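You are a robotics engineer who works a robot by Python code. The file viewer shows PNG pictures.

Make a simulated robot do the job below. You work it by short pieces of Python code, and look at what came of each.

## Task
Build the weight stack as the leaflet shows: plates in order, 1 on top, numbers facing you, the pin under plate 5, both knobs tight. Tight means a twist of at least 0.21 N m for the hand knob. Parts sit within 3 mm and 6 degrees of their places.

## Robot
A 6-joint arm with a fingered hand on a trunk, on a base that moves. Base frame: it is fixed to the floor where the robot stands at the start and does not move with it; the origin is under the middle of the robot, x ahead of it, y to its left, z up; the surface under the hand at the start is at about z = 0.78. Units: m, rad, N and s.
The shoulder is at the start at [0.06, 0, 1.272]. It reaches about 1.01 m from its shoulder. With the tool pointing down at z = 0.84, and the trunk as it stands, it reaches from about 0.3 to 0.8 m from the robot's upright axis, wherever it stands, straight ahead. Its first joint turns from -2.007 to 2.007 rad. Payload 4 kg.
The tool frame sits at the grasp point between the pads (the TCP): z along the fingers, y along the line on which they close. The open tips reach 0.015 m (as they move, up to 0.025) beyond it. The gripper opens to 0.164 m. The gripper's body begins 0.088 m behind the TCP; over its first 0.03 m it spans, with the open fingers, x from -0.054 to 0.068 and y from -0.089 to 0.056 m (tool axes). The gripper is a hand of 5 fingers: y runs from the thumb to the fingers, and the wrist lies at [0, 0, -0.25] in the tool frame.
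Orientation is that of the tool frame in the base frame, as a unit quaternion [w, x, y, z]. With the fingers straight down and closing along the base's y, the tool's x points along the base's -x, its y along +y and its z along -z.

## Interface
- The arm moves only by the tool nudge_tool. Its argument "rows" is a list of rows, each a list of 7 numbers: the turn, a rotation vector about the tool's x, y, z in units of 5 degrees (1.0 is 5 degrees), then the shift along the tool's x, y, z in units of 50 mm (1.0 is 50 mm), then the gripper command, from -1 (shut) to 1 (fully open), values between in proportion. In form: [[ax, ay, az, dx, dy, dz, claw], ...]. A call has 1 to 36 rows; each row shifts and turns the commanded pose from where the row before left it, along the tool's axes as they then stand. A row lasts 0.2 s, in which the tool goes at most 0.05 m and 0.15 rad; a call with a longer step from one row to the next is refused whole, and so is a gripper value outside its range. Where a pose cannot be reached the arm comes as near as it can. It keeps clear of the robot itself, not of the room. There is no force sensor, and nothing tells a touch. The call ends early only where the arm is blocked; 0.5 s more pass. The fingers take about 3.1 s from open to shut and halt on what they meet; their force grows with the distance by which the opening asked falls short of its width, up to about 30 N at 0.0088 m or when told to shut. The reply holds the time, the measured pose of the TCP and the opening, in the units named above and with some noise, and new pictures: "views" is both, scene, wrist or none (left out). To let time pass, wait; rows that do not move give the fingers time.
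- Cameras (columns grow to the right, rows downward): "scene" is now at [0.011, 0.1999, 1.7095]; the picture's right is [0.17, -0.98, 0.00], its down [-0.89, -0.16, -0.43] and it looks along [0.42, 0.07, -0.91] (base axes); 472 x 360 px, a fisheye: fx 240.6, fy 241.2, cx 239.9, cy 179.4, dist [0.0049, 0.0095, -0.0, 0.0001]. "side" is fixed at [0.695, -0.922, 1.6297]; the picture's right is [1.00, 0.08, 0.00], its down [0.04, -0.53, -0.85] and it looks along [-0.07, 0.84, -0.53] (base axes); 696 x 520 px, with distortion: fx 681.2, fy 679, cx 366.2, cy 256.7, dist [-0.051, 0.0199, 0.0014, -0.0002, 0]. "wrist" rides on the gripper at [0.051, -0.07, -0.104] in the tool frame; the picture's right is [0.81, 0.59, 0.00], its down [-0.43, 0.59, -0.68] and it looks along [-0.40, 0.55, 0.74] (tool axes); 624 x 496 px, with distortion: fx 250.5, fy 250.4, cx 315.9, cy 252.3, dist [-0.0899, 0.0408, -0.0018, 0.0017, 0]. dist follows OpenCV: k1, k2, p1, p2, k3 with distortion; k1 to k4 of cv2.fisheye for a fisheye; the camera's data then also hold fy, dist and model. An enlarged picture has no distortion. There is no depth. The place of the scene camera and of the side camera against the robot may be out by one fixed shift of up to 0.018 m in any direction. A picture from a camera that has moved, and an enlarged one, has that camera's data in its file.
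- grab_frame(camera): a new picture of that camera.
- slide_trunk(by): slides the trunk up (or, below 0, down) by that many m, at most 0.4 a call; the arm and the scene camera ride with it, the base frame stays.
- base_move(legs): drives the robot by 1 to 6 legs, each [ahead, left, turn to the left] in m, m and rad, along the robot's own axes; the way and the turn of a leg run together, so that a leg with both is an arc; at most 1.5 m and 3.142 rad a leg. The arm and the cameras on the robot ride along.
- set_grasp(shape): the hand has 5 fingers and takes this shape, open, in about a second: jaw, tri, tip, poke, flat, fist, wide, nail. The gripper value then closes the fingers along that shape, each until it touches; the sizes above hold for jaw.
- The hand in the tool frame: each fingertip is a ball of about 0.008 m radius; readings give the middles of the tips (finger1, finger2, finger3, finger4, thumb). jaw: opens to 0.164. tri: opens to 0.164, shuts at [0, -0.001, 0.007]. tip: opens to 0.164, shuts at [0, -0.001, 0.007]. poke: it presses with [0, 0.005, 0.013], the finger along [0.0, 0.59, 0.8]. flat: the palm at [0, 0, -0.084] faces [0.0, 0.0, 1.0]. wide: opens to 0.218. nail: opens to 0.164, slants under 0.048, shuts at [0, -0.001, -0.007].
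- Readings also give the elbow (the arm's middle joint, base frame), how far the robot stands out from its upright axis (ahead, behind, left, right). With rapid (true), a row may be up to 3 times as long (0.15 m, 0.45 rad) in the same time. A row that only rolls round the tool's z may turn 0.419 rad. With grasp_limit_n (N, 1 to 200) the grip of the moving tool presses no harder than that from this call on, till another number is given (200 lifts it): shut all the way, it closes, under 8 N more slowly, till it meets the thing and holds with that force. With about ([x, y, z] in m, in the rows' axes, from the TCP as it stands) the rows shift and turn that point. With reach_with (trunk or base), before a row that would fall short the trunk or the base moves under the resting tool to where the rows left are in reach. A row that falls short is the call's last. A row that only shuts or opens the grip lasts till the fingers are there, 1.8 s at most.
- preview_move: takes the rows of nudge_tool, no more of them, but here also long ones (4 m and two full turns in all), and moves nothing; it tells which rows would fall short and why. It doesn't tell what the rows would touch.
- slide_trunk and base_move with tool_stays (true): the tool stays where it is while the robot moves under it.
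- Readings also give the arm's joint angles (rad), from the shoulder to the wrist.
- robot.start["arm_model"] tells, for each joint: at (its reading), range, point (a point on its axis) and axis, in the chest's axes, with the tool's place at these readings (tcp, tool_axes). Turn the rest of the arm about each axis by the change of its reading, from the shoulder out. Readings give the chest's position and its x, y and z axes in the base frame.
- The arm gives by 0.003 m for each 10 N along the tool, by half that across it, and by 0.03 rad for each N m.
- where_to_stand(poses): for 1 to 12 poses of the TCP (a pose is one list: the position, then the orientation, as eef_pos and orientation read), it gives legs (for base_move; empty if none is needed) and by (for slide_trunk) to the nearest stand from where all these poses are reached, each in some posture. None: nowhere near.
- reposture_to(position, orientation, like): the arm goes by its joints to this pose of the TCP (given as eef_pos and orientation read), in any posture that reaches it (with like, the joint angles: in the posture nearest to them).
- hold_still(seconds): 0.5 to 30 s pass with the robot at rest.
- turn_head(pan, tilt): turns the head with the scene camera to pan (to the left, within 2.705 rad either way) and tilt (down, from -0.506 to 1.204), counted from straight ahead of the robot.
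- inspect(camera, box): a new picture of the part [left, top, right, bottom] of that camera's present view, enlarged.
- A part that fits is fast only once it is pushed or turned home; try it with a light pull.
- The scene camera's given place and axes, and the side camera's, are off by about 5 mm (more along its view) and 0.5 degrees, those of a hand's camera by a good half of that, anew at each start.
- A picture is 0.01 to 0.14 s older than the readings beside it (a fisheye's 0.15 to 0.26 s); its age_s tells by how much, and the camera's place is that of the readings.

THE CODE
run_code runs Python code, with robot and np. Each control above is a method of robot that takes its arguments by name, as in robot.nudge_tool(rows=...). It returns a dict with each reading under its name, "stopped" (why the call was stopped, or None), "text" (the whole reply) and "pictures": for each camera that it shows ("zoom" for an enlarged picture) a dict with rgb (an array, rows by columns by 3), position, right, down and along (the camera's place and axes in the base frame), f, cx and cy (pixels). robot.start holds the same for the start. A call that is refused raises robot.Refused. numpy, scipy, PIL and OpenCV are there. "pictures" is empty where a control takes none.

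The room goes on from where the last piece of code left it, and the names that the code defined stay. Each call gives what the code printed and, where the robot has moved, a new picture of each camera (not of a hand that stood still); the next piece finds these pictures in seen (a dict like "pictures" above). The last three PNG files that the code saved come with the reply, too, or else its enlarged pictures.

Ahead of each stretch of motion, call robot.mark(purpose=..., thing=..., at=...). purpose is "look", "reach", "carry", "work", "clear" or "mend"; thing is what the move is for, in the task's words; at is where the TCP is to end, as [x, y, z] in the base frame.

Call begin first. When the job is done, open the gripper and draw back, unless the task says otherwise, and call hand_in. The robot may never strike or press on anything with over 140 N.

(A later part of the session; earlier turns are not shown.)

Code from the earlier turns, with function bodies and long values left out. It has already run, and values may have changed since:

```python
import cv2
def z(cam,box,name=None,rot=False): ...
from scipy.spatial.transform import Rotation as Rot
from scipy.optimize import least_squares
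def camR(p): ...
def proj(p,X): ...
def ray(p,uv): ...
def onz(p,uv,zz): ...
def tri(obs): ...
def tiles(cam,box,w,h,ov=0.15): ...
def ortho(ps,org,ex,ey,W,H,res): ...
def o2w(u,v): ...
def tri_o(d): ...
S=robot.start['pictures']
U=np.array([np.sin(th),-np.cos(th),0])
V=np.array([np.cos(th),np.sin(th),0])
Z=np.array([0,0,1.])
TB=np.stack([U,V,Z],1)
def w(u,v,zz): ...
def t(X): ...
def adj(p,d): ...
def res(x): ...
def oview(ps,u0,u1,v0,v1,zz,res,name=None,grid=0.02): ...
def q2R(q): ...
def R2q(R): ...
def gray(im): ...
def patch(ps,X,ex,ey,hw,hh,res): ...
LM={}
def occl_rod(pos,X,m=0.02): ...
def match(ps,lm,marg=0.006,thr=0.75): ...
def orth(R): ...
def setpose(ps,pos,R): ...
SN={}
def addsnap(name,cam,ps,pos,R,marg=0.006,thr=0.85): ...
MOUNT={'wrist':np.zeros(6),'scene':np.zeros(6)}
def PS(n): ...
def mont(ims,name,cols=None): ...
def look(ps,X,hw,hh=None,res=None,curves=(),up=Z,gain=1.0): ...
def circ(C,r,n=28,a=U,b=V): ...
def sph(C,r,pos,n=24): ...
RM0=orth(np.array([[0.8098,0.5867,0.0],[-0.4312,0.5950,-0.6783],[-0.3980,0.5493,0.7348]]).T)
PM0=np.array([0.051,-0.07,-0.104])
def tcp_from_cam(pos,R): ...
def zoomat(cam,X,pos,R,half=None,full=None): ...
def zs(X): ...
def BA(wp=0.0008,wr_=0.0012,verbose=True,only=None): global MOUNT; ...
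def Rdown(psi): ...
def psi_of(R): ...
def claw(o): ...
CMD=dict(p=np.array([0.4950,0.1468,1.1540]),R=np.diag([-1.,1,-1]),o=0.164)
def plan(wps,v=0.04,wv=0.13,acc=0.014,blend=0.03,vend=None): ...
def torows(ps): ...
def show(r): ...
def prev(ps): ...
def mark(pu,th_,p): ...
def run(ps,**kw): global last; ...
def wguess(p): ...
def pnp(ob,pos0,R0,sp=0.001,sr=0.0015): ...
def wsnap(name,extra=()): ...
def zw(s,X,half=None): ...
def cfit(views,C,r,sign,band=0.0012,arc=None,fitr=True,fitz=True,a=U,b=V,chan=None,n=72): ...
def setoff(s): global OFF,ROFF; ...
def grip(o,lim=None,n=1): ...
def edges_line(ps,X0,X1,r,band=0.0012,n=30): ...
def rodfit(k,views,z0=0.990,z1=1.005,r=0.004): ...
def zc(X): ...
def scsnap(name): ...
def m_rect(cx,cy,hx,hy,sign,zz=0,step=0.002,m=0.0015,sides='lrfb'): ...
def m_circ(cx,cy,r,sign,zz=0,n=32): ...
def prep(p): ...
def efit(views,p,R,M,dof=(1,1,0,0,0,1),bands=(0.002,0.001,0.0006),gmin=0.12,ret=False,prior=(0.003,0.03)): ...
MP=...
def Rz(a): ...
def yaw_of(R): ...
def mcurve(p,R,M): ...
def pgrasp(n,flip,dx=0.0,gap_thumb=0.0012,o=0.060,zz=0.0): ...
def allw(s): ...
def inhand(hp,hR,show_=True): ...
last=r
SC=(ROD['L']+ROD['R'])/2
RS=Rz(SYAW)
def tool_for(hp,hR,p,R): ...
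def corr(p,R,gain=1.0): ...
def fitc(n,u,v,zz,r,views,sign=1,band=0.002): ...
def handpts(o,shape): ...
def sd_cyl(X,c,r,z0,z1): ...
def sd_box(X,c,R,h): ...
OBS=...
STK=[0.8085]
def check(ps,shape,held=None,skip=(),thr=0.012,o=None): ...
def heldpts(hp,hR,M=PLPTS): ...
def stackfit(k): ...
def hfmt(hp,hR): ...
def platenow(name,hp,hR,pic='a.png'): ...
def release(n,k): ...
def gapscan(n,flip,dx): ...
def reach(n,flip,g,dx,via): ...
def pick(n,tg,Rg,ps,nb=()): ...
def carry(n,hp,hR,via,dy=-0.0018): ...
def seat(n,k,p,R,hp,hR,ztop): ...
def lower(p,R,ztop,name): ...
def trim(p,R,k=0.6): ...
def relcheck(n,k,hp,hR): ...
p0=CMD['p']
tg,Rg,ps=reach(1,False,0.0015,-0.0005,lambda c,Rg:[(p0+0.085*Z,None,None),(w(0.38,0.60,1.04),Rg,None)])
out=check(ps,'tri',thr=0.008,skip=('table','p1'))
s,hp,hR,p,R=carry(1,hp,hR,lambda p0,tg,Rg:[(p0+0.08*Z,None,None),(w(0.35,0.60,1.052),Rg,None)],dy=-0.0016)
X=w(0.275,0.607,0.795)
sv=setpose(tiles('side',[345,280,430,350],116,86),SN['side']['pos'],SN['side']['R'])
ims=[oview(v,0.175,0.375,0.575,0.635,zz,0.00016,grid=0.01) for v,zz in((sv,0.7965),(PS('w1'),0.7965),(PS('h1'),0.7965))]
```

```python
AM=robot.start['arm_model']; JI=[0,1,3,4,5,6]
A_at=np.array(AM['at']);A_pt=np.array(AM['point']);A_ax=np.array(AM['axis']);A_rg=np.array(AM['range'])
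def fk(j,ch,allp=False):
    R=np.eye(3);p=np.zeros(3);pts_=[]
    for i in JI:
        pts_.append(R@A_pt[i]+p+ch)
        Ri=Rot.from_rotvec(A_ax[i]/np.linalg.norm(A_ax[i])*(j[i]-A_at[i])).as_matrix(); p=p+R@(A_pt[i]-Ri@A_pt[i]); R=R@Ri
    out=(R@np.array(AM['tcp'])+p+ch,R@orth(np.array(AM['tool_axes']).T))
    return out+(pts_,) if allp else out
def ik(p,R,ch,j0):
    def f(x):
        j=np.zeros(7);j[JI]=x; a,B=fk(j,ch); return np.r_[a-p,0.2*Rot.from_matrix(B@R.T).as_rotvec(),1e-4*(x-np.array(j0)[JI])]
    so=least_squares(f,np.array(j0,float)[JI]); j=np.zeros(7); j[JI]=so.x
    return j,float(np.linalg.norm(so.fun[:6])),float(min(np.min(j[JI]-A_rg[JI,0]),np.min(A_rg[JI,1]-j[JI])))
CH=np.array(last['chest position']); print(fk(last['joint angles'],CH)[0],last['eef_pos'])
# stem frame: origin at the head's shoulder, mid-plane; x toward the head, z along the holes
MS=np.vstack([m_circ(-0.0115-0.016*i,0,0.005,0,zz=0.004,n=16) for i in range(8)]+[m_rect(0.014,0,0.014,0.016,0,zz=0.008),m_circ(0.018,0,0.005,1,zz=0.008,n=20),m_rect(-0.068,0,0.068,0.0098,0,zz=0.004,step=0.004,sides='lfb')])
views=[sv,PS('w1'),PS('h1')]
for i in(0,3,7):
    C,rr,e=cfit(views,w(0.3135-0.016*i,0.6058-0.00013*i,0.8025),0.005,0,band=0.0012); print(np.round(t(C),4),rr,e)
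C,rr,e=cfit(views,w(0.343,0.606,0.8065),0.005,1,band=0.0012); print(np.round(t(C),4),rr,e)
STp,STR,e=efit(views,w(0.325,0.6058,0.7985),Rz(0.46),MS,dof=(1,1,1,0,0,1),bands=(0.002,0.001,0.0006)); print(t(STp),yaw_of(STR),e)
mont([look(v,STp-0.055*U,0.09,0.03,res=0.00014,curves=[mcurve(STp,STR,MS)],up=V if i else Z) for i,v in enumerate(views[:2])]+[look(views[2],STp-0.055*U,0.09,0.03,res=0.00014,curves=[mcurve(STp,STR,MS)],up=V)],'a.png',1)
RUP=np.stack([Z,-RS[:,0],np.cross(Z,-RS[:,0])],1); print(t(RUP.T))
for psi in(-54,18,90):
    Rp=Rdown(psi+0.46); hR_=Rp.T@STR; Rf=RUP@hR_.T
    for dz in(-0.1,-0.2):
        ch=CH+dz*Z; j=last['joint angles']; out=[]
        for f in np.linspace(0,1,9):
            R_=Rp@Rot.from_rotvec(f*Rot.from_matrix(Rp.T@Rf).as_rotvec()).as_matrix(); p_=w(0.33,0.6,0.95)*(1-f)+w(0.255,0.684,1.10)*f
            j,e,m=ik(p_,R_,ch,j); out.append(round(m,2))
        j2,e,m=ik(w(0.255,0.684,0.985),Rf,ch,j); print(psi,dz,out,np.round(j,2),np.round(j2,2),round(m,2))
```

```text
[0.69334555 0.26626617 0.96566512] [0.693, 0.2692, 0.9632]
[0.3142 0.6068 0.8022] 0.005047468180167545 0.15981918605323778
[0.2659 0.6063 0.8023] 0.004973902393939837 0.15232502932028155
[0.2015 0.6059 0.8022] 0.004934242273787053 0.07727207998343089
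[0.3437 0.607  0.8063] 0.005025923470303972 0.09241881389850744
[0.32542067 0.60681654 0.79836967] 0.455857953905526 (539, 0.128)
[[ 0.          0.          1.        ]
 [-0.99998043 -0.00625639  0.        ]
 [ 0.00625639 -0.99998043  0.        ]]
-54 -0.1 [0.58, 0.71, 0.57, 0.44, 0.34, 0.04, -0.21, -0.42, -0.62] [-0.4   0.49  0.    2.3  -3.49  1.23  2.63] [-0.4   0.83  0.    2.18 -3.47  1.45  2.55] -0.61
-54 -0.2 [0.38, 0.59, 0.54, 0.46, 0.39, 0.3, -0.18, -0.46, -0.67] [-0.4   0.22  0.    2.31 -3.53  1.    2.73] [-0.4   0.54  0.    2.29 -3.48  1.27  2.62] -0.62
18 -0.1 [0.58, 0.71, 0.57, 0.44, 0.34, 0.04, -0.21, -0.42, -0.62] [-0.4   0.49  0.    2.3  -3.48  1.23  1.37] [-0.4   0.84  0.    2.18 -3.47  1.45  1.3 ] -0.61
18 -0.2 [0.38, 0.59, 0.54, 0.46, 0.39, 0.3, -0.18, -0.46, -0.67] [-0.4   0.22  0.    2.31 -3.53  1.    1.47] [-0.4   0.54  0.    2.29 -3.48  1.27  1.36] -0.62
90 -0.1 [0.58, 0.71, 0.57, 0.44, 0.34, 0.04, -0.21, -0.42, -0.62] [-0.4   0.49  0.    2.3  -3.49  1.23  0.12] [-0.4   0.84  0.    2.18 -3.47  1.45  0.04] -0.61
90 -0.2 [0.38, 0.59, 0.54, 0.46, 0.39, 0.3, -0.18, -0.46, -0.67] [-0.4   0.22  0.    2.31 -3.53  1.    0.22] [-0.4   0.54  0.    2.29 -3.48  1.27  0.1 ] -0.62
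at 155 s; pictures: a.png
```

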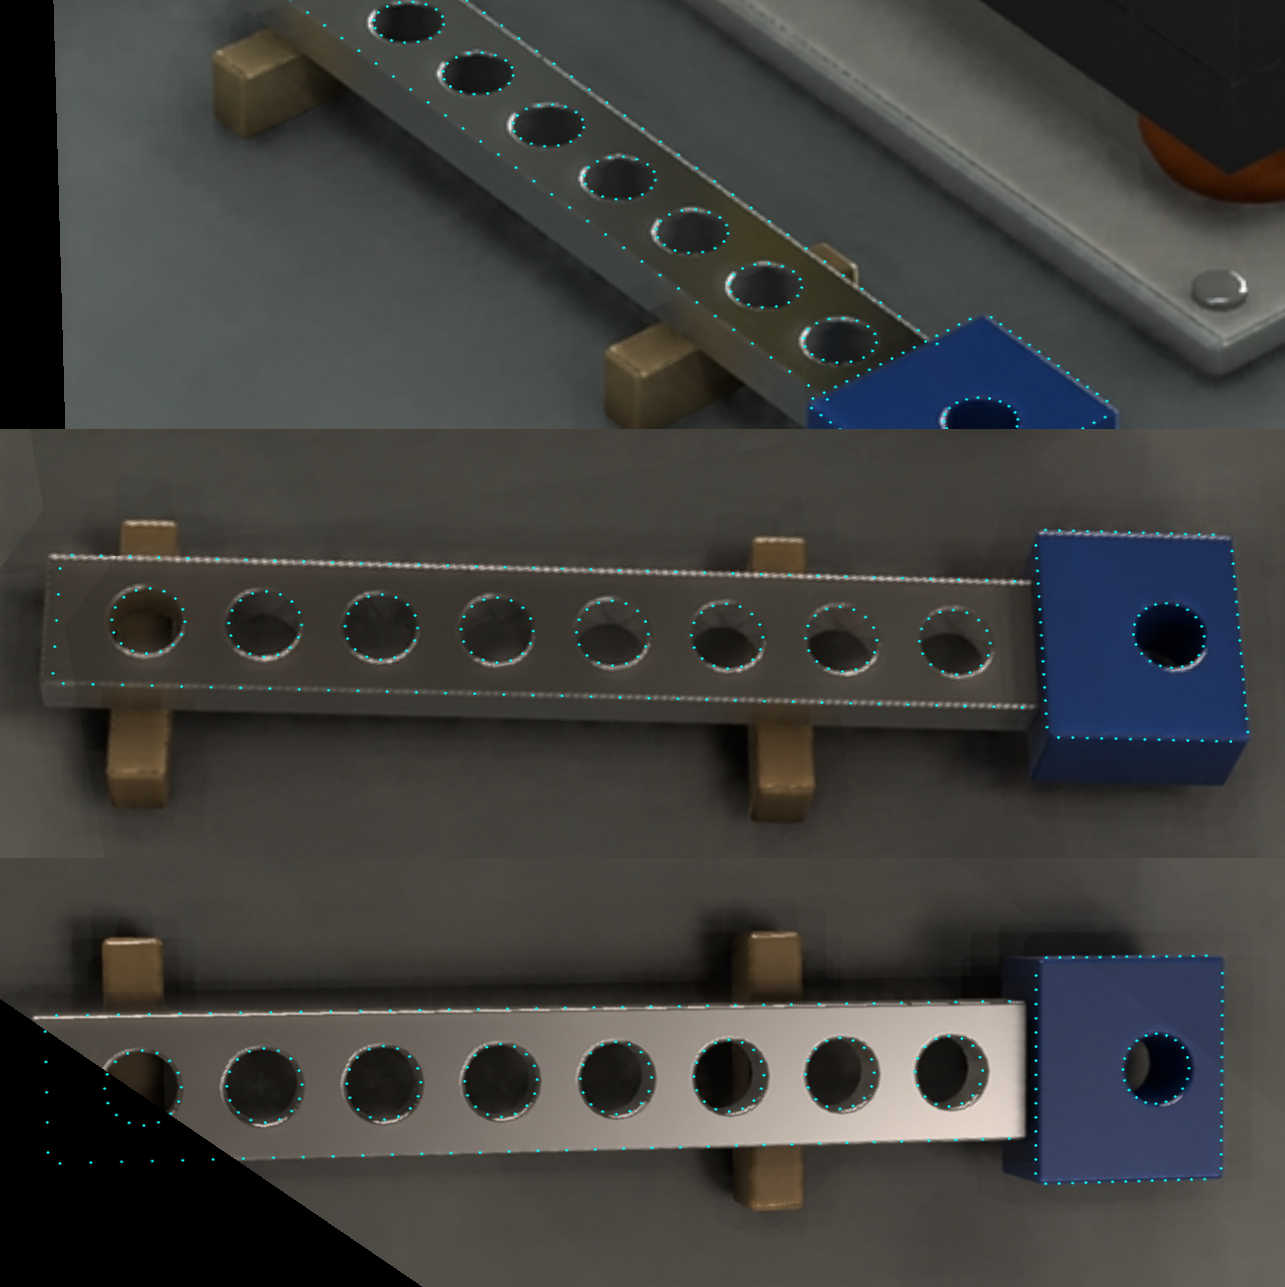

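```python
Ss=setpose([S['side']],SN['side']['pos'],SN['side']['R'])[0]; Sc=setpose([seen['scene']],SN['sc4']['pos'],SN['sc4']['R'])[0]
X,e=tri([(Ss,(167,148)),(Sc,(244,216))]); print('chest corner',X,t(X),e)
print('other',onz(Ss,(97,246),X[2]),t(onz(Ss,(97,246),X[2])[0]))
MS=np.vstack([m_circ(-0.0115-0.016*i,0,0.005,0,zz=0.004,n=16) for i in range(8)]+[m_rect(0.014,0,0.014,0.016,0,zz=0.008),m_circ(0.018,0,0.005,1,zz=0.008,n=20),m_rect(-0.06875,0,0.06875,0.0098,0,zz=0.004,step=0.004,sides='lfb')])
Rp=Rdown(-54+0.46); hR_=Rp.T@STR; Rf=RUP@hR_.T
for dz in(-0.15,-0.2,-0.25):
    for zz in(1.10,0.985):
        print('stem',dz,zz,*[np.round(x,2) for x in ik(w(0.255,0.684,zz),Rf,CH+dz*Z,[-0.4,0.4,0,2.3,-0.3,-1.2,-0.5])])
def Rlev(roll,pitch=0):
    """fingers along the stack's depth; roll 0: thumb underneath; pitch>0: pointing down"""
    R=np.stack([-RS[:,0],Z,RS[:,1]],1); return Rot.from_rotvec(-np.radians(pitch)*RS[:,0]).as_matrix()@R@Rot.from_euler('z',roll,degrees=True).as_matrix()
print(np.linalg.det(Rlev(0)))
for dz in(-0.3,-0.36,-0.42):
  for pitch in(0,10):
    for v in(0.575,0.65):
        j,e,m=ik(w(0.255,v,0.861),Rlev(120,pitch),CH+dz*Z,[-0.3,0.4,0,2.3,-0.3,-1.2,2]); print('pin',dz,pitch,v,np.round(j,2),round(m,2))
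print(robot.where_to_stand(poses=[list(map(float,np.r_[w(0.255,v,0.861),R2q(Rlev(120))])) for v in(0.575,0.65)])['text'])
print(robot.where_to_stand(poses=[list(map(float,np.r_[w(0.255,0.684,zz),R2q(Rf)])) for zz in(1.10,0.985)])['text'])
```

```text
chest corner [0.24778316 0.16009001 1.16067772] [0.04275805 0.29188535 1.16067772] [0.000945102047414827, 0.0009451020474146981]
other [[ 0.2643984  -0.17035348  1.16067772]] [0.30233293 0.08672725 1.16067772]
stem -0.15 1.1 [-0.4   0.35  0.    2.32 -0.36 -1.12 -0.47] 0.0 0.25
stem -0.15 0.985 [-0.4   0.69  0.    2.24 -0.33 -1.37 -0.56] 0.0 0.05
stem -0.2 1.1 [-0.4   0.22  0.    2.31 -0.39 -1.   -0.41] 0.0 0.25
stem -0.2 0.985 [-0.4   0.54  0.    2.29 -0.34 -1.27 -0.52] 0.0 0.15
stem -0.25 1.1 [-0.4   0.1   0.    2.29 -0.43 -0.87 -0.34] 0.0 0.27
stem -0.25 0.985 [-0.4   0.39  0.    2.31 -0.36 -1.15 -0.48] 0.0 0.25
0.9999999999999999
pin -0.3 0 0.575 [-0.28  0.51  0.    2.55 -0.45 -1.5   2.13] -0.09
pin -0.3 0 0.65 [-0.37  0.57  0.    2.36 -0.36 -1.37  2.17] 0.04
pin -0.3 10 0.575 [-0.28  0.35  0.    2.58 -0.47 -1.2   2.19] -0.02
pin -0.3 10 0.65 [-0.37  0.44  0.    2.38 -0.39 -1.1   2.22] 0.18
pin -0.36 0 0.575 [-0.28  0.28  0.    2.6  -0.46 -1.34  2.21] -0.04
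pin -0.36 0 0.65 [-0.37  0.38  0.    2.4  -0.38 -1.24  2.22] 0.16
pin -0.36 10 0.575 [-0.28  0.12  0.    2.61 -0.51 -1.03  2.3 ] -0.04
pin -0.36 10 0.65 [-0.37  0.26  0.    2.4  -0.43 -0.95  2.29] 0.16
pin -0.42 0 0.575 [-0.28  0.05  0.    2.62 -0.49 -1.15  2.31] -0.05
pin -0.42 0 0.65 [-0.37  0.2   0.    2.41 -0.4  -1.08  2.29] 0.15
pin -0.42 10 0.575 [-0.28 -0.08  0.    2.59 -0.6  -0.84  2.44] -0.03
pin -0.42 10 0.65 [-0.37  0.09  0.    2.39 -0.5  -0.79  2.39] 0.17
legs: [[-0.075, 0.0, 0.0]]
by: -0.3
legs: [[-0.075, 0.0, 0.0]]
by: 0.0
at 155 s; pictures: scene, wrist, side
```

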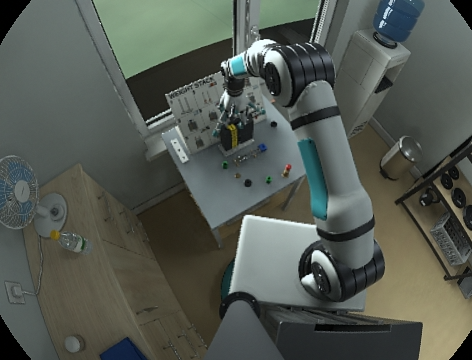

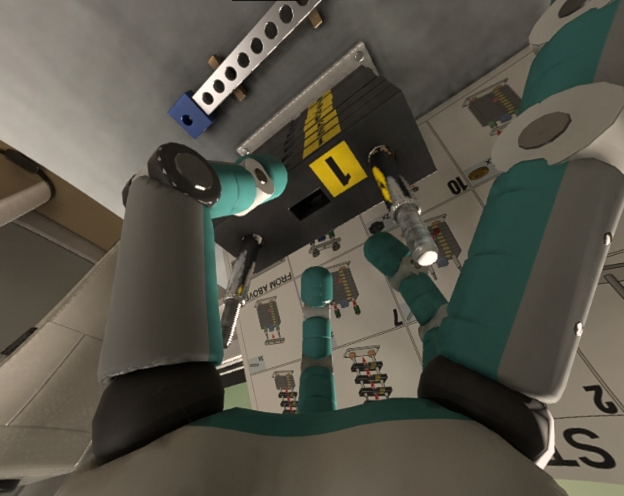

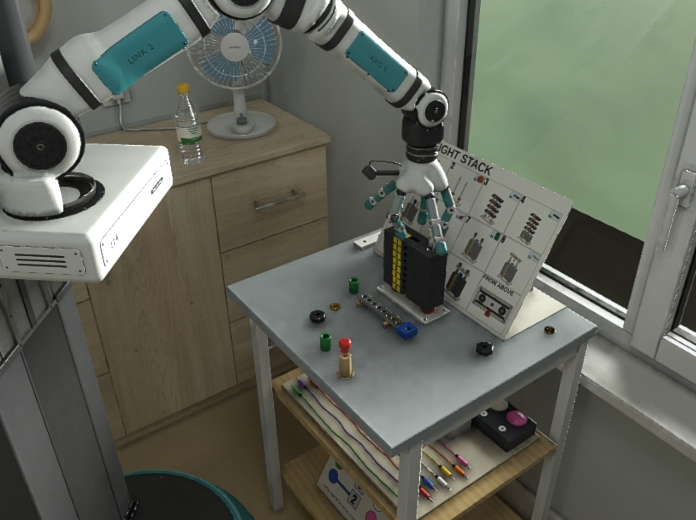

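```python
p0=CMD['p']; GX=0.006
SG=STp+GX*STR[:,0]
mark('reach','selector stem',SG+0.006*Z)
bk=np.array([0.07,0,0])
ps=plan([(p0+0.088*Z,None,None),(w(0.30,0.675,1.055),Rdown(-15),0.10)]); check(ps,'tri'); run(ps)
r=robot.set_grasp(shape='jaw'); last=r; CMD['o']=0.164
tg=np.r_[SG[:2],1.05]+bk
ps=plan([(tg,Rp,0.052)],v=0.014,wv=0.08); check(ps,'jaw'); run(ps); print(last['fingertips'])
r=robot.base_move(legs=[[-0.07,0,0]]); last=r; print(r['text'])
def resync(name):
    CMD['p']=np.array(last['eef_pos']); CMD['R']=q2R(last['orientation'])
    s=wsnap(name); pt,Rt=tcp_from_cam(s['pos'],s['R']); CMD['p'],CMD['R']=pt,Rt; s['cmd']=(pt,Rt); return s
LM['P2']['ok']=False
s=resync('s0')
keep=dict(CMD); check([(CMD['p']-0.15*f*Z,CMD['R'],0.055) for f in np.linspace(0.1,1,10)],'jaw',thr=0.03)
```

```text
7 rows; near: {'rodL': (0.009, 'f1', 0), 'rodR': (0.0058, 'f4', 0)}
t 157.3 at [0.3021 0.674  1.0579] psi -15.0 err mm [ 2.1 -1.   2.9] mrad [-3.1  3.2  0.8] w 0.0911 stopped None j [-0.45, 0.731, 0.0, 1.445, 0.003, 0.965, -0.009] chest z 1.2723
10 rows; near: {}
t 160.8 at [0.3782 0.6577 1.0532] psi -53.6 err mm [ 0.7 -1.8  3.2] mrad [-6.1 -1.8 -1.6] w 0.055 stopped None j [-0.326, 0.77, 0.0, 1.396, 0.0, 0.979, 0.543] chest z 1.2712
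[[0.0331, -0.011, 0.0068], [0.0209, 0.0285, 0.0063], [-0.0201, 0.0284, 0.0067], [-0.0336, -0.0097, 0.007], [-0.0003, -0.0368, 0.0059]]
time: 162.2
eef_pos: [0.6756, 0.1473, 1.0525]
orientation: [0.0, 0.779, 0.627, -0.001]
gripper_width: 0.0506
shape: jaw
fingertips: [[0.0316, -0.0102, 0.0076], [0.0198, 0.0277, 0.0071], [-0.0196, 0.0268, 0.0058], [-0.0325, -0.0097, 0.0057], [-0.0003, -0.034, 0.0075]]
joint angles: [-0.326, 0.768, 0.0, 1.398, 0.0, 0.977, 0.543]
elbow: [0.3349, 0.0317, 1.4975]
trunk travel left (down, up): [-0.8, 0.19]
robot x, y, heading: [0.0231, -0.055, 0.003]
stands out: [0.729, 0.34, 0.319, 0.319]
chest position: [0.0192, -0.0543, 1.2724]
chest axes: [[1.0, 0.0017, -0.0014], [-0.0017, 1.0, -0.0016], [0.0014, 0.0016, 1.0]]
head pan, tilt: [0.175, 1.131]
s0 n 15 res 0.03 tcp [0.3312 0.6054 1.0529] -cmd mm [-3.03  0.05  0.44] mrad [-2.1  1.4 -1. ]
10 rows; near: {'stack': (0.0143, 'f2', 9)}
at 162 s; pictures: scene, wrist, side, 1075_zoom.png, 1076_zoom.png, 1077_zoom.png
```

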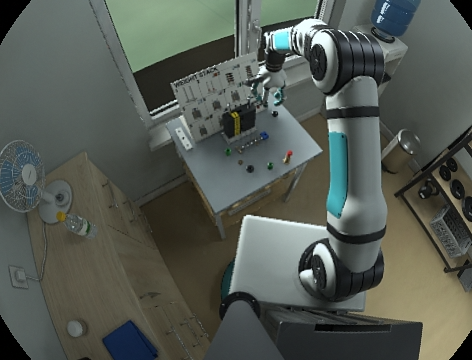

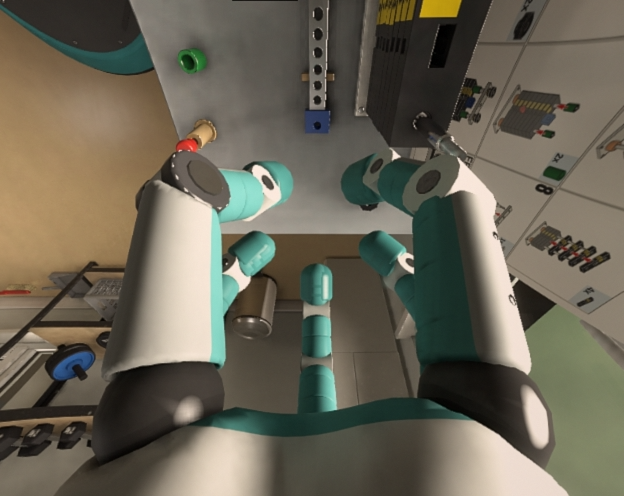

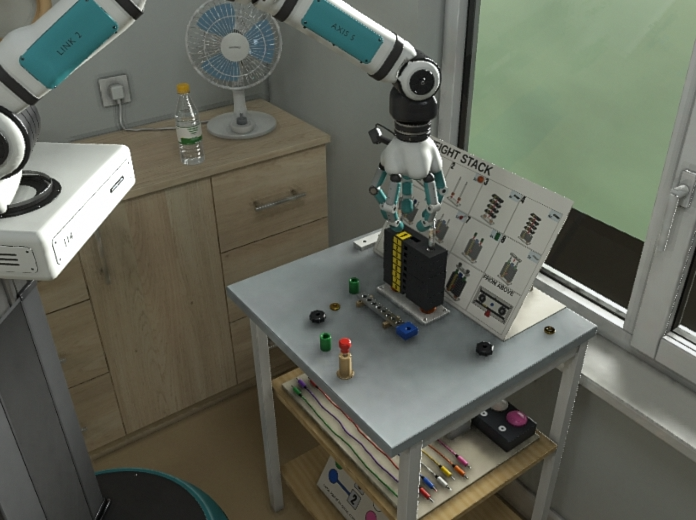

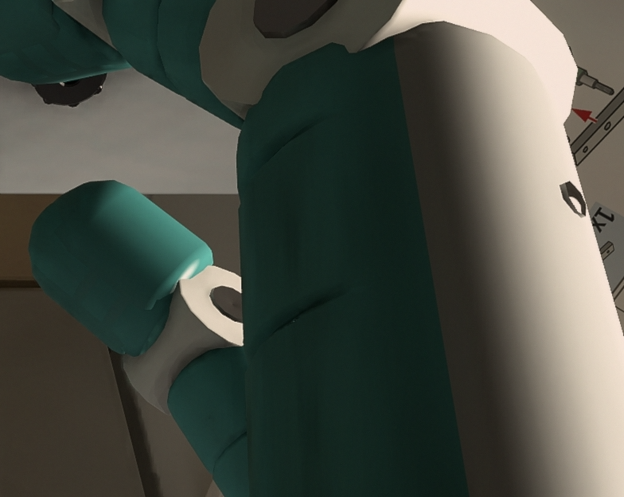

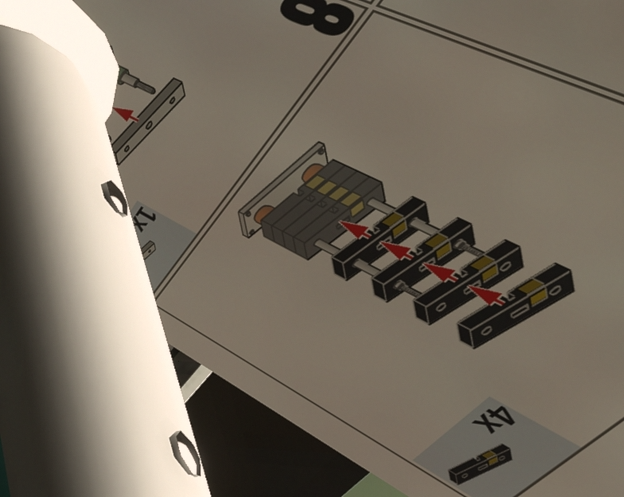

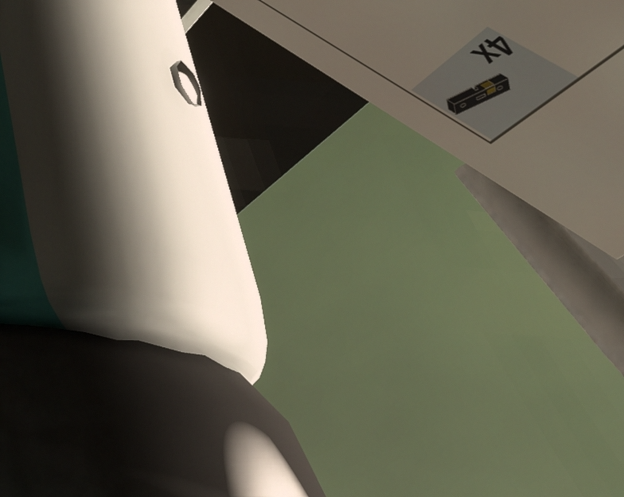

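```python
r=robot.slide_trunk(by=-0.16); last=r; print(r['eef_pos'],r['chest position'],r['joint angles'])
s=resync('s1')
p,R,e=efit([PS('s0'),zs(SC+0.9365*Z)],SC+0.9365*Z,RS,np.vstack([MP,m_rect(0,0,0.0117,0.0057,0)]),dof=(1,1,1,0,0,1),bands=(0.002,0.001,0.0006)); print('top plate',t(p),yaw_of(R),e); TOP=(p,R)
OBS['stick']=lambda X:sd_box(X,w(0.290,0.6065,0.7885),TB,np.array([0.004,0.019,0.006]))
OBS['stem']=lambda X:np.minimum(sd_box(X,STp-0.06875*STR[:,0],STR,np.array([0.06875,0.010,0.004])),sd_box(X,STp+0.014*STR[:,0],STR,np.array([0.014,0.016,0.008])))
tg=np.r_[SG[:2],0.8035]
ps=plan([(tg+0.03*Z,Rp,0.053,0.025),(tg,Rp,None,0.008)],blend=0.01); check(ps,'jaw',thr=0.015)
X=p; mont([look(PS('s0'),X,0.03,0.02,res=0.00008,curves=[mcurve(p,R,m_rect(0,0,0.0117,0.0057,0,step=0.001,m=0))],gain=2,up=V)],'a.png')
```

```text
[0.6755, 0.1473, 0.8924] [0.0193, -0.0541, 1.1129] [-0.326, 0.77, 0.0, 1.395, 0.0, 0.979, 0.543]
s1 n 0 res -1.00 tcp [0.3308 0.6052 0.8937] -cmd mm [-3.33 -0.08  1.26] mrad [ 0.   0.6 -2.1]
top plate [0.25430097 0.69170795 0.93613983] 0.9097119134202005 (137, 0.11)
8 rows; near: {'stack': (0.0059, 'body', 4), 'stem': (0.0023, 'f1', 7), 'stick': (0.002, 'f1', 7), 'table': (0.0073, 'f1', 7), 'base': (0.0126, 'f2', 7)}
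at 165 s; pictures: scene, wrist, side, a.png
```

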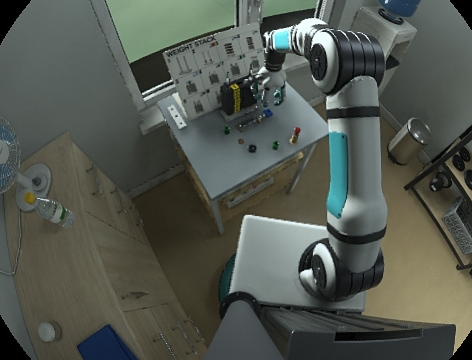

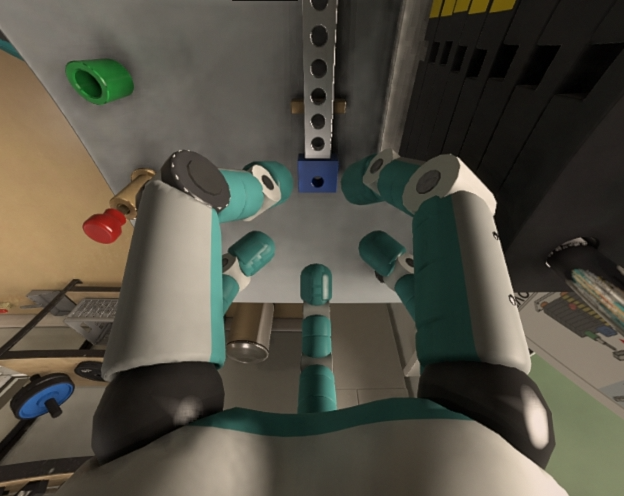

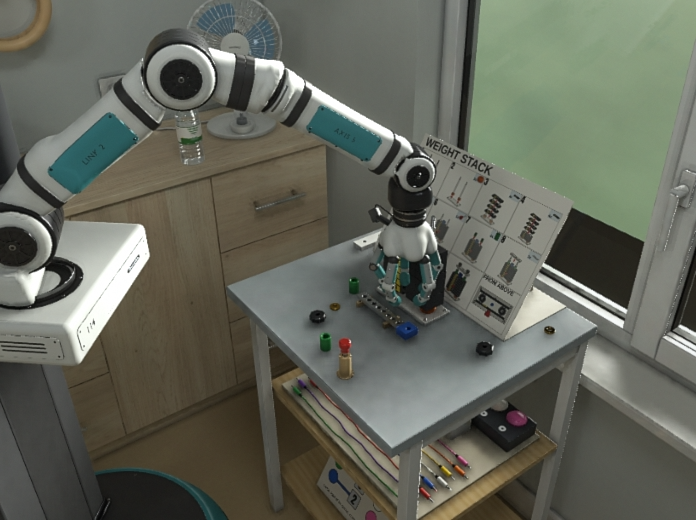

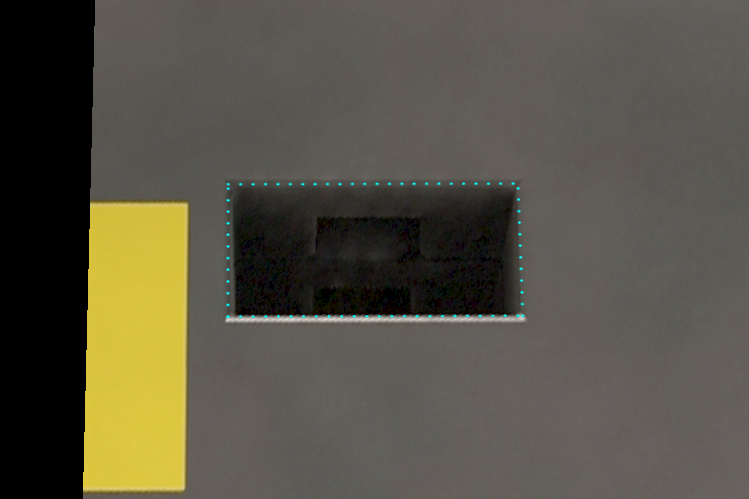

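```python
def camtool():
    m=MOUNT['wrist']; return PM0+RM0@m[:3],RM0@Rot.from_rotvec(m[3:]).as_matrix()
def stemhand(hp,hR,dof=(1,1,1,1,1,1),bands=(0.003,0.0015,0.0007)):
    vw=setpose(tiles('wrist',[255,0,380,290],125,99,0.25),*camtool())
    p,R,e=efit([vw],hp,hR,MS,dof=dof,bands=bands,prior=(0.004,0.05)); return p,R,e,vw
hp,hR,e,vw=stemhand(CMD['R'].T@(STp-CMD['p']),CMD['R'].T@STR,dof=(1,1,0,0,0,1))
d=STp-(CMD['p']+CMD['R']@hp); print(1000*t(d),e,yaw_of(CMD['R']@hR)); CMD['p']=CMD['p']+d
ps=plan([(tg+0.03*Z,Rp,0.053,0.025),(tg,Rp,None,0.008)],blend=0.01)
mark('reach','selector stem',tg); run(ps); print(last['fingertips'])
hp,hR,e,vw=stemhand(Rp.T@(STp-tg),Rp.T@STR)
def sfmt(hp,hR): return np.round(1000*(hR_.T@hp),2),np.round(np.degrees(Rot.from_matrix(hR_.T@hR).as_rotvec()),2)
print(*sfmt(hp,hR),e)
mont([look(vw,hp-0.02*hR[:,0],0.04,0.06,res=0.00016,curves=[mcurve(hp,hR,MS)],gain=1.3,up=-Z)],'a.png')
```

```text
[0.67493834 0.45606948 0.        ] (158, 0.133) 0.45574229651359327
t 166.8 at [0.3334 0.6079 0.8025] psi -53.5 err mm [ 2.   1.1 -1. ] mrad [-2.1 -1.9 -0. ] w 0.0514 stopped None j [-0.328, 0.918, 0.0, 1.384, -0.003, 0.836, 0.546] chest z 1.1128
[[0.0316, -0.0102, 0.0076], [0.0198, 0.0277, 0.0071], [-0.0196, 0.0268, 0.0058], [-0.0329, -0.0112, 0.0072], [0.0, -0.0345, 0.0076]]
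[-6.46 -0.32 -4.47] [0.23 0.7  0.2 ] (150, 0.144)
at 167 s; pictures: scene, wrist, side, a.png
```

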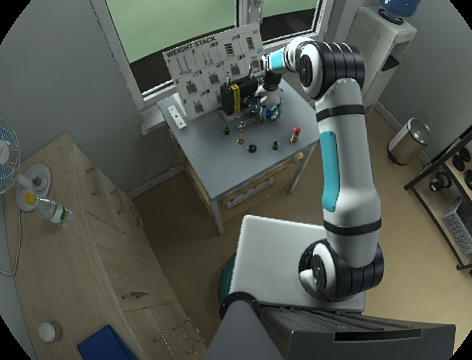

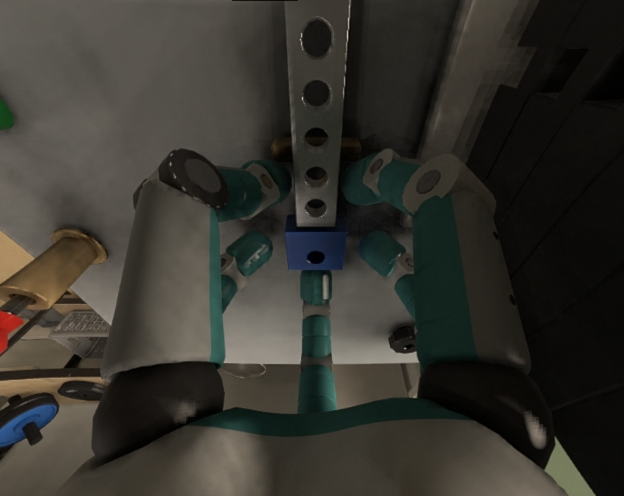

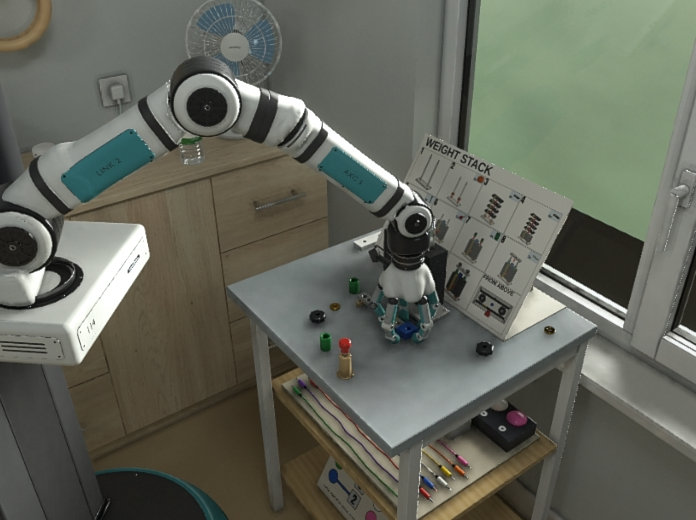

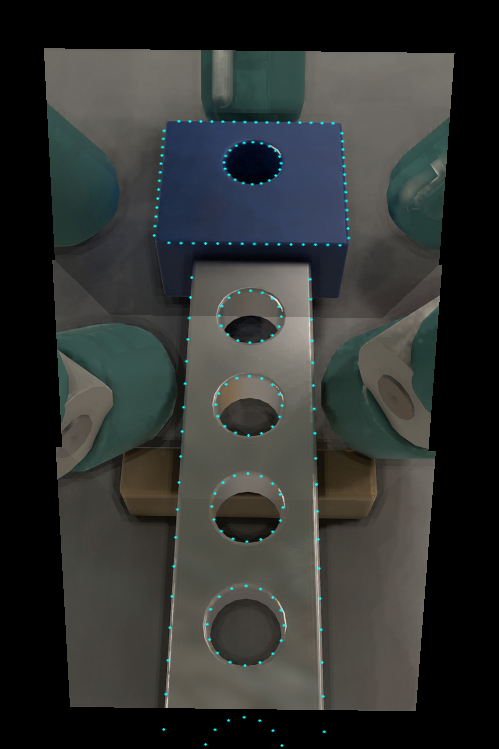

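```python
grip(0.0,200)
hp,hR,e,vw=stemhand(hp,hR); print(*sfmt(hp,hR),e)
p0=CMD['p']
mark('carry','selector stem',SC+0.99*Z)
run(plan([(p0+0.008*Z,None,None,0.006),(p0+0.028*Z-0.004*V,None,None,0.014)],blend=0.004)); print(last['fingertips'],last['gripper_width'])
hp,hR,e,vw=stemhand(hp,hR,bands=(0.005,0.003,0.0015,0.0007)); print(*sfmt(hp,hR),e)
X=STp+0.028*Z-0.05*U
mont([look(vw,hp-0.02*hR[:,0],0.04,0.06,res=0.00018,curves=[mcurve(hp,hR,MS)],gain=1.3,up=-Z),look(zs(X),X,0.08,0.06,res=0.00018,gain=1.3)],'a.png')
```

```text
t 168.6 at [0.3334 0.6091 0.8026] psi -53.5 err mm [ 2.   2.2 -0.9] mrad [-2.2 -3.9 -0. ] w 0.0352 stopped None j [-0.33, 0.922, 0.0, 1.381, -0.005, 0.836, 0.55] chest z 1.1128
[[0.0224, -0.0033, 0.0044], [0.0142, 0.0151, 0.006], [-0.0124, 0.0169, 0.0044], [-0.0179, -0.0102, 0.0047], [0.0004, -0.0215, 0.0046]]
[-2.92 -0.5  -7.02] [ 0.76  2.22 -1.31] (37, 0.139)
t 169.9 at [0.3338 0.604  0.8306] psi -53.5 err mm [ 2.4  1.1 -0.9] mrad [-0.3 -8.  -0. ] w 0.0352 stopped None j [-0.326, 0.859, 0.0, 1.414, -0.005, 0.864, 0.546] chest z 1.1128
[[0.0224, -0.0033, 0.0044], [0.0152, 0.0148, 0.0061], [-0.0125, 0.0167, 0.0036], [-0.0179, -0.0089, 0.0046], [0.0004, -0.0215, 0.0046]] 0.0352
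[-4.11  2.   -8.89] [-0.05  3.92 -1.95] (51, 0.071)
at 170 s; pictures: scene, wrist, side, a.png
```

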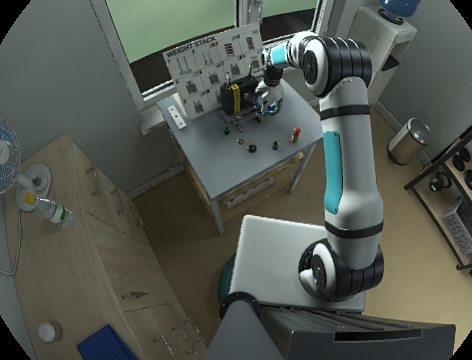

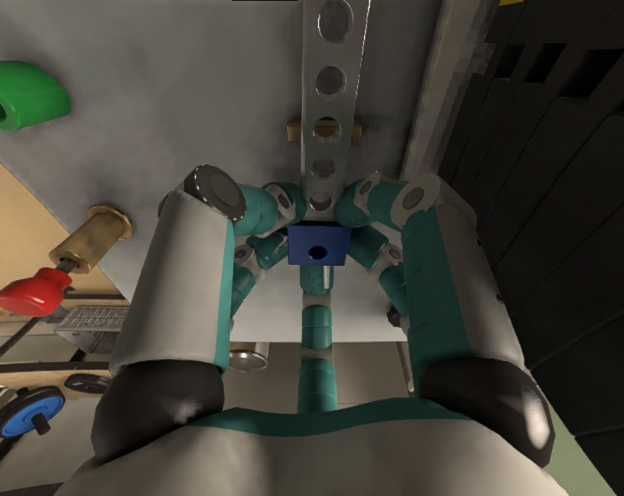

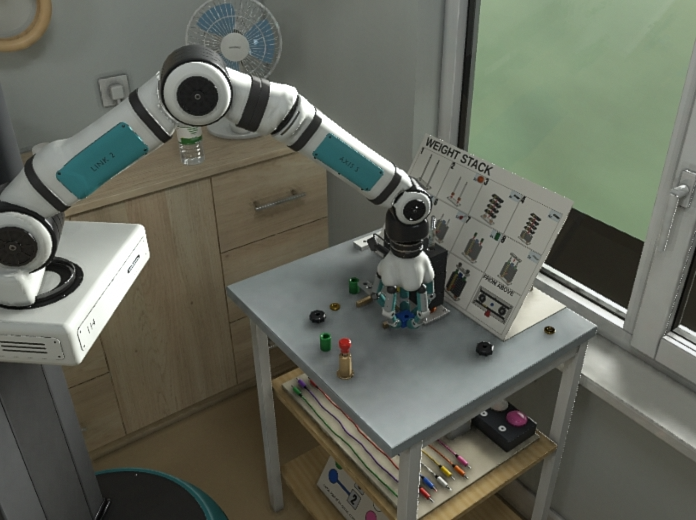

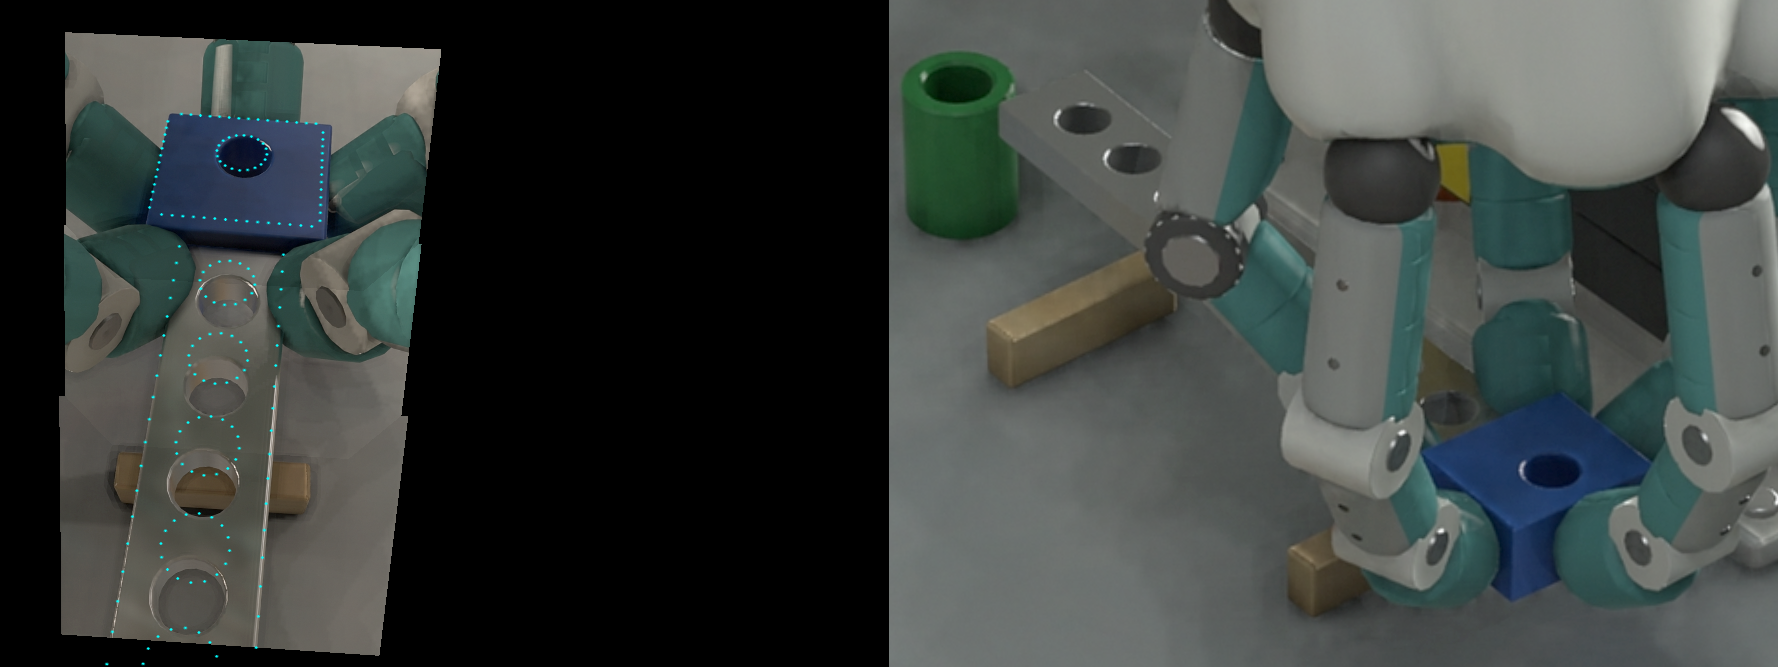

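```python
def prep(p):
    if 'lg' not in p or p.get('lgid')!=id(p['rgb']):
        p['lg']=np.log(cv2.GaussianBlur(gray(p['rgb']),(0,0),0.9)+12); p['lgid']=id(p['rgb'])
        c=cv2.GaussianBlur(p['rgb'].astype(np.float32),(0,0),1); p['teal']=((c[...,1]>1.35*c[...,0]+3)&(c[...,2]>1.2*c[...,0]+3)&(c[...,2]<1.25*c[...,1])).astype(np.float32)
    return p
def lookray(pos,X,hw,hh,res,up,uv):
    d=(X-pos)/np.linalg.norm(X-pos); ex=np.cross(d,up); ex/=np.linalg.norm(ex); ey=np.cross(d,ex)
    uv=np.array(uv,float); Y=X+(uv[:,:1]-int(hw/res))*res*ex+(uv[:,1:]-int(hh/res))*res*ey-pos
    return Y/np.linalg.norm(Y,axis=1)[:,None]
def ptfit(p,R,obs):
    def f(x):
        B=R@Rot.from_rotvec(x[3:]).as_matrix()
        return np.concatenate([np.cross(p+x[:3]+np.array(P)@B.T-pos,D).ravel() for pos,D,P in obs])*1000
    so=least_squares(f,np.zeros(6),x_scale=1e-2); return p+so.x[:3],R@Rot.from_rotvec(so.x[3:]).as_matrix(),np.abs(so.fun).max()
pos=camtool()[0]
D=lookray(pos,hp-0.02*hR[:,0],0.04,0.06,0.00018,-Z,[(170,114),(332,125),(147,227),(328,240),(246,158),(228,301),(216,387),(203,483),(188,597)])
P=[(0.028,0.016,0.008),(0.028,-0.016,0.008),(0,0.016,0.008),(0,-0.016,0.008),(0.018,0,0.008)]+[(-0.0115-0.016*i,0,0.004) for i in range(4)]
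hp,hR,e=ptfit(hp,hR,[(pos,D,P)]); print(*sfmt(hp,hR),e)
hp,hR,e,vw=stemhand(hp,hR,bands=(0.001,0.0006)); print(*sfmt(hp,hR),e)
pos,Rc=wguess(robot.grab_frame(camera='wrist')['pictures']['wrist']); pt,Rt=tcp_from_cam(pos,Rc)
X=STp+0.028*Z-0.05*U
mont([look(vw,hp-0.02*hR[:,0],0.04,0.06,res=0.00018,curves=[mcurve(hp,hR,MS)],gain=1.3,up=-Z),look(zs(X),X,0.08,0.06,res=0.00018,gain=1.3,curves=[mcurve(pt+Rt@hp,Rt@hR,MS)])],'a.png')
```

```text
[-10.94   1.03  -3.63] [-1.76  1.06 -2.95] 0.25990563083620744
[-10.73   1.36  -3.57] [-0.74  0.98 -2.63] (136, 0.142)
at 170 s; pictures: a.png
```

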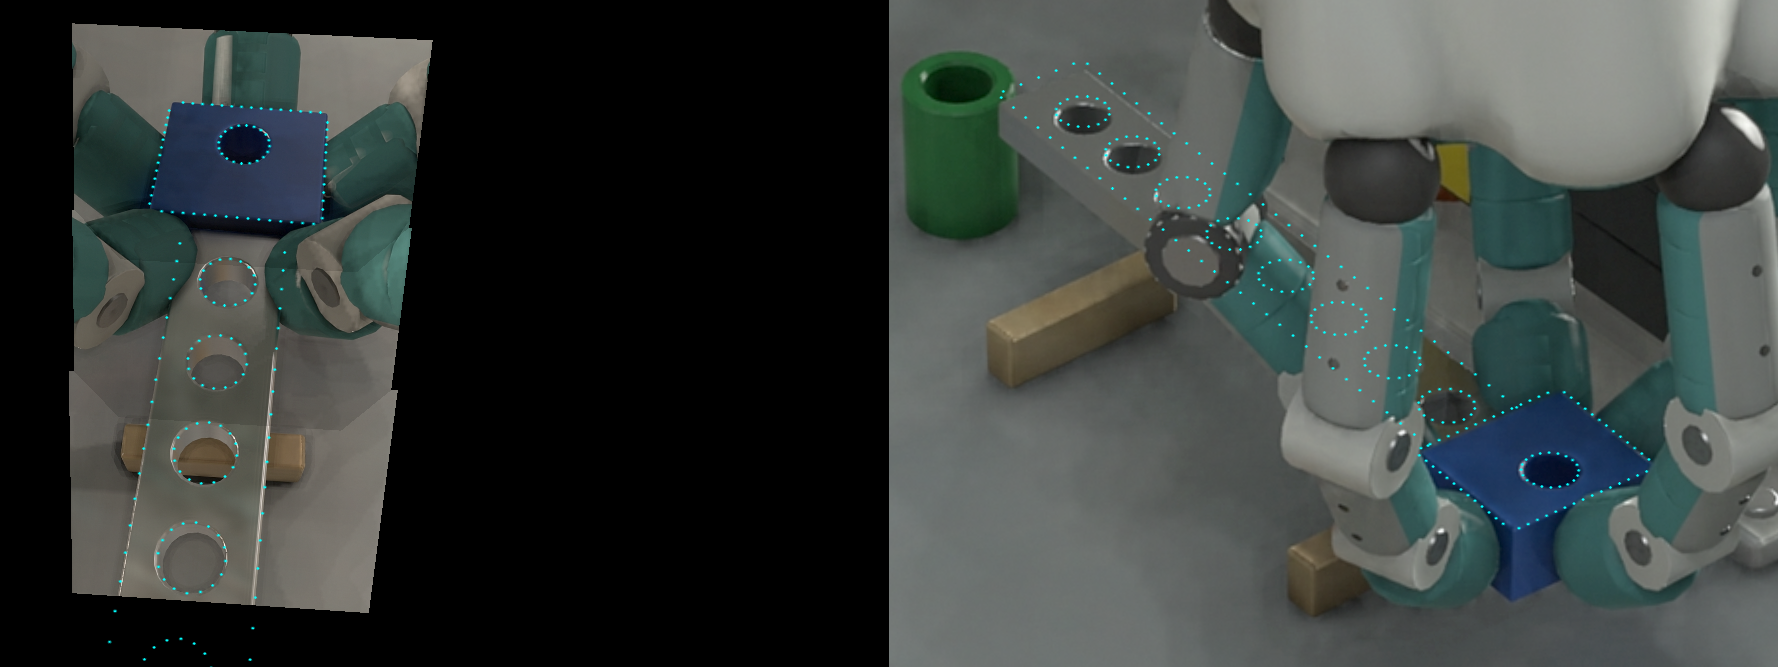

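```python
OBS.pop('stem'); STK[0]=0.9362
STPTS=np.array([[x,y,0,0.004] for x in np.linspace(-0.134,0,15) for y in(-0.006,0.006)]+[[x,y,0,0.008] for x in(0.008,0.02) for y in(-0.008,0.008)])
SLOT=(TOP[0]+SC+0.9361*Z)/2; SLOT[2]=0.9361
RUP=np.stack([Z,-Rz(0.6)[:,0],np.cross(Z,-Rz(0.6)[:,0])],1)
def jway(pa,Ra,pb,Rb,ch,j0,jb0,n=10,late5=0.5):
    ja,_,ma=ik(pa,Ra,ch,j0); jb,_,mb=ik(pb,Rb,ch,jb0); out=[]
    f0=ja[5]/(ja[5]-jb[5])
    for f in np.linspace(0,1,n+1):
        j=ja+(jb-ja)*f
        j[4]=np.interp(f,[0,max(f0-0.15,0.01),min(f0+0.15,0.99),1],[ja[4],0,0,jb[4]])
        j[6]=np.interp(f,[0,1],[ja[4]+ja[6],jb[4]+jb[6]])-j[4]
        p,R=fk(j,ch); out.append((p,R,None))
    print(np.round(ja,2),np.round(jb,2),round(ma,2),round(mb,2)); return out
CH=np.array(last['chest position'])
tg,Rg=tool_for(hp,hR,SLOT+(0.1375+0.010)*Z,RUP); print(t(tg))
p0=CMD['p']
way=jway(w(0.325,0.585,0.93),CMD['R'],tg-0.045*V+0.01*Z,Rg,CH,last['joint angles'],[-0.4,0.4,0,2.2,-0.3,-1.1,-0.5])
for q in way: print(np.round(t(q[0]),3),end=' ')
ps=plan(way+[(tg,Rg,None,0.02)],v=0.04,wv=0.12,blend=0.012)
check(ps,'jaw',heldpts(hp,hR,STPTS),o=0.03,thr=0.025); print(prev(ps))
j=last['joint angles']; JJ=[]
for q in ps: j,e,m=ik(q[0],q[1],CH,j); JJ.append(j)
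print(np.round(np.array(JJ)[:,[3,4,5,6]],2))
```

```text
[0.25567569 0.68782143 1.09432051]
[-0.33  0.67  0.    1.48 -0.    1.    0.54] [-0.29  0.38  0.    2.23 -0.51 -1.11 -0.42] 0.42 0.31
[0.325 0.585 0.93 ] [0.336 0.607 0.924] [0.347 0.627 0.925] [0.357 0.644 0.933] [0.365 0.657 0.947] [0.372 0.666 0.966] [0.376 0.669 0.99 ] [0.367 0.671 1.019] [0.341 0.67  1.048] [0.303 0.661 1.077] [0.256 0.643 1.104] 26 rows; near: {'stack': (0.0052, 'f1', 10), 'rodR': (0.0209, 'f2', 12)}
every row is in reach
fingertips at the last pose, as now bent (base frame): [[0.679, 0.274, 1.077], [0.676, 0.279, 1.096], [0.688, 0.263, 1.114], [0.703, 0.249, 1.098], [0.699, 0.252, 1.076]]
[[ 1.42 -0.    0.88  0.55]
 [ 1.44 -0.    0.9   0.55]
 [ 1.46 -0.    0.95  0.55]
 [ 1.49 -0.    0.98  0.53]
 [ 1.53 -0.    0.87  0.46]
 [ 1.57 -0.    0.76  0.38]
 [ 1.61 -0.01  0.65  0.3 ]
 [ 1.64 -0.    0.54  0.23]
 [ 1.68 -0.01  0.42  0.15]
 [ 1.72 -0.01  0.31  0.07]
 [ 1.76 -0.01  0.2  -0.  ]
 [ 1.8  -0.04  0.09 -0.05]
 [ 1.84  0.09 -0.02 -0.26]
 [ 1.88  0.03 -0.13 -0.28]
 [ 1.92  0.01 -0.25 -0.33]
 [ 1.96 -0.05 -0.36 -0.36]
 [ 2.   -0.1  -0.47 -0.38]
 [ 2.04 -0.17 -0.58 -0.39]
 [ 2.08 -0.24 -0.69 -0.4 ]
 [ 2.12 -0.32 -0.81 -0.4 ]
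 [ 2.16 -0.39 -0.92 -0.41]
 [ 2.2  -0.46 -1.03 -0.41]
 [ 2.22 -0.5  -1.09 -0.42]
 [ 2.17 -0.49 -1.09 -0.43]
 [ 2.12 -0.48 -1.07 -0.43]
 [ 2.09 -0.47 -1.07 -0.43]]
at 170 s; pictures: scene, wrist, side
```

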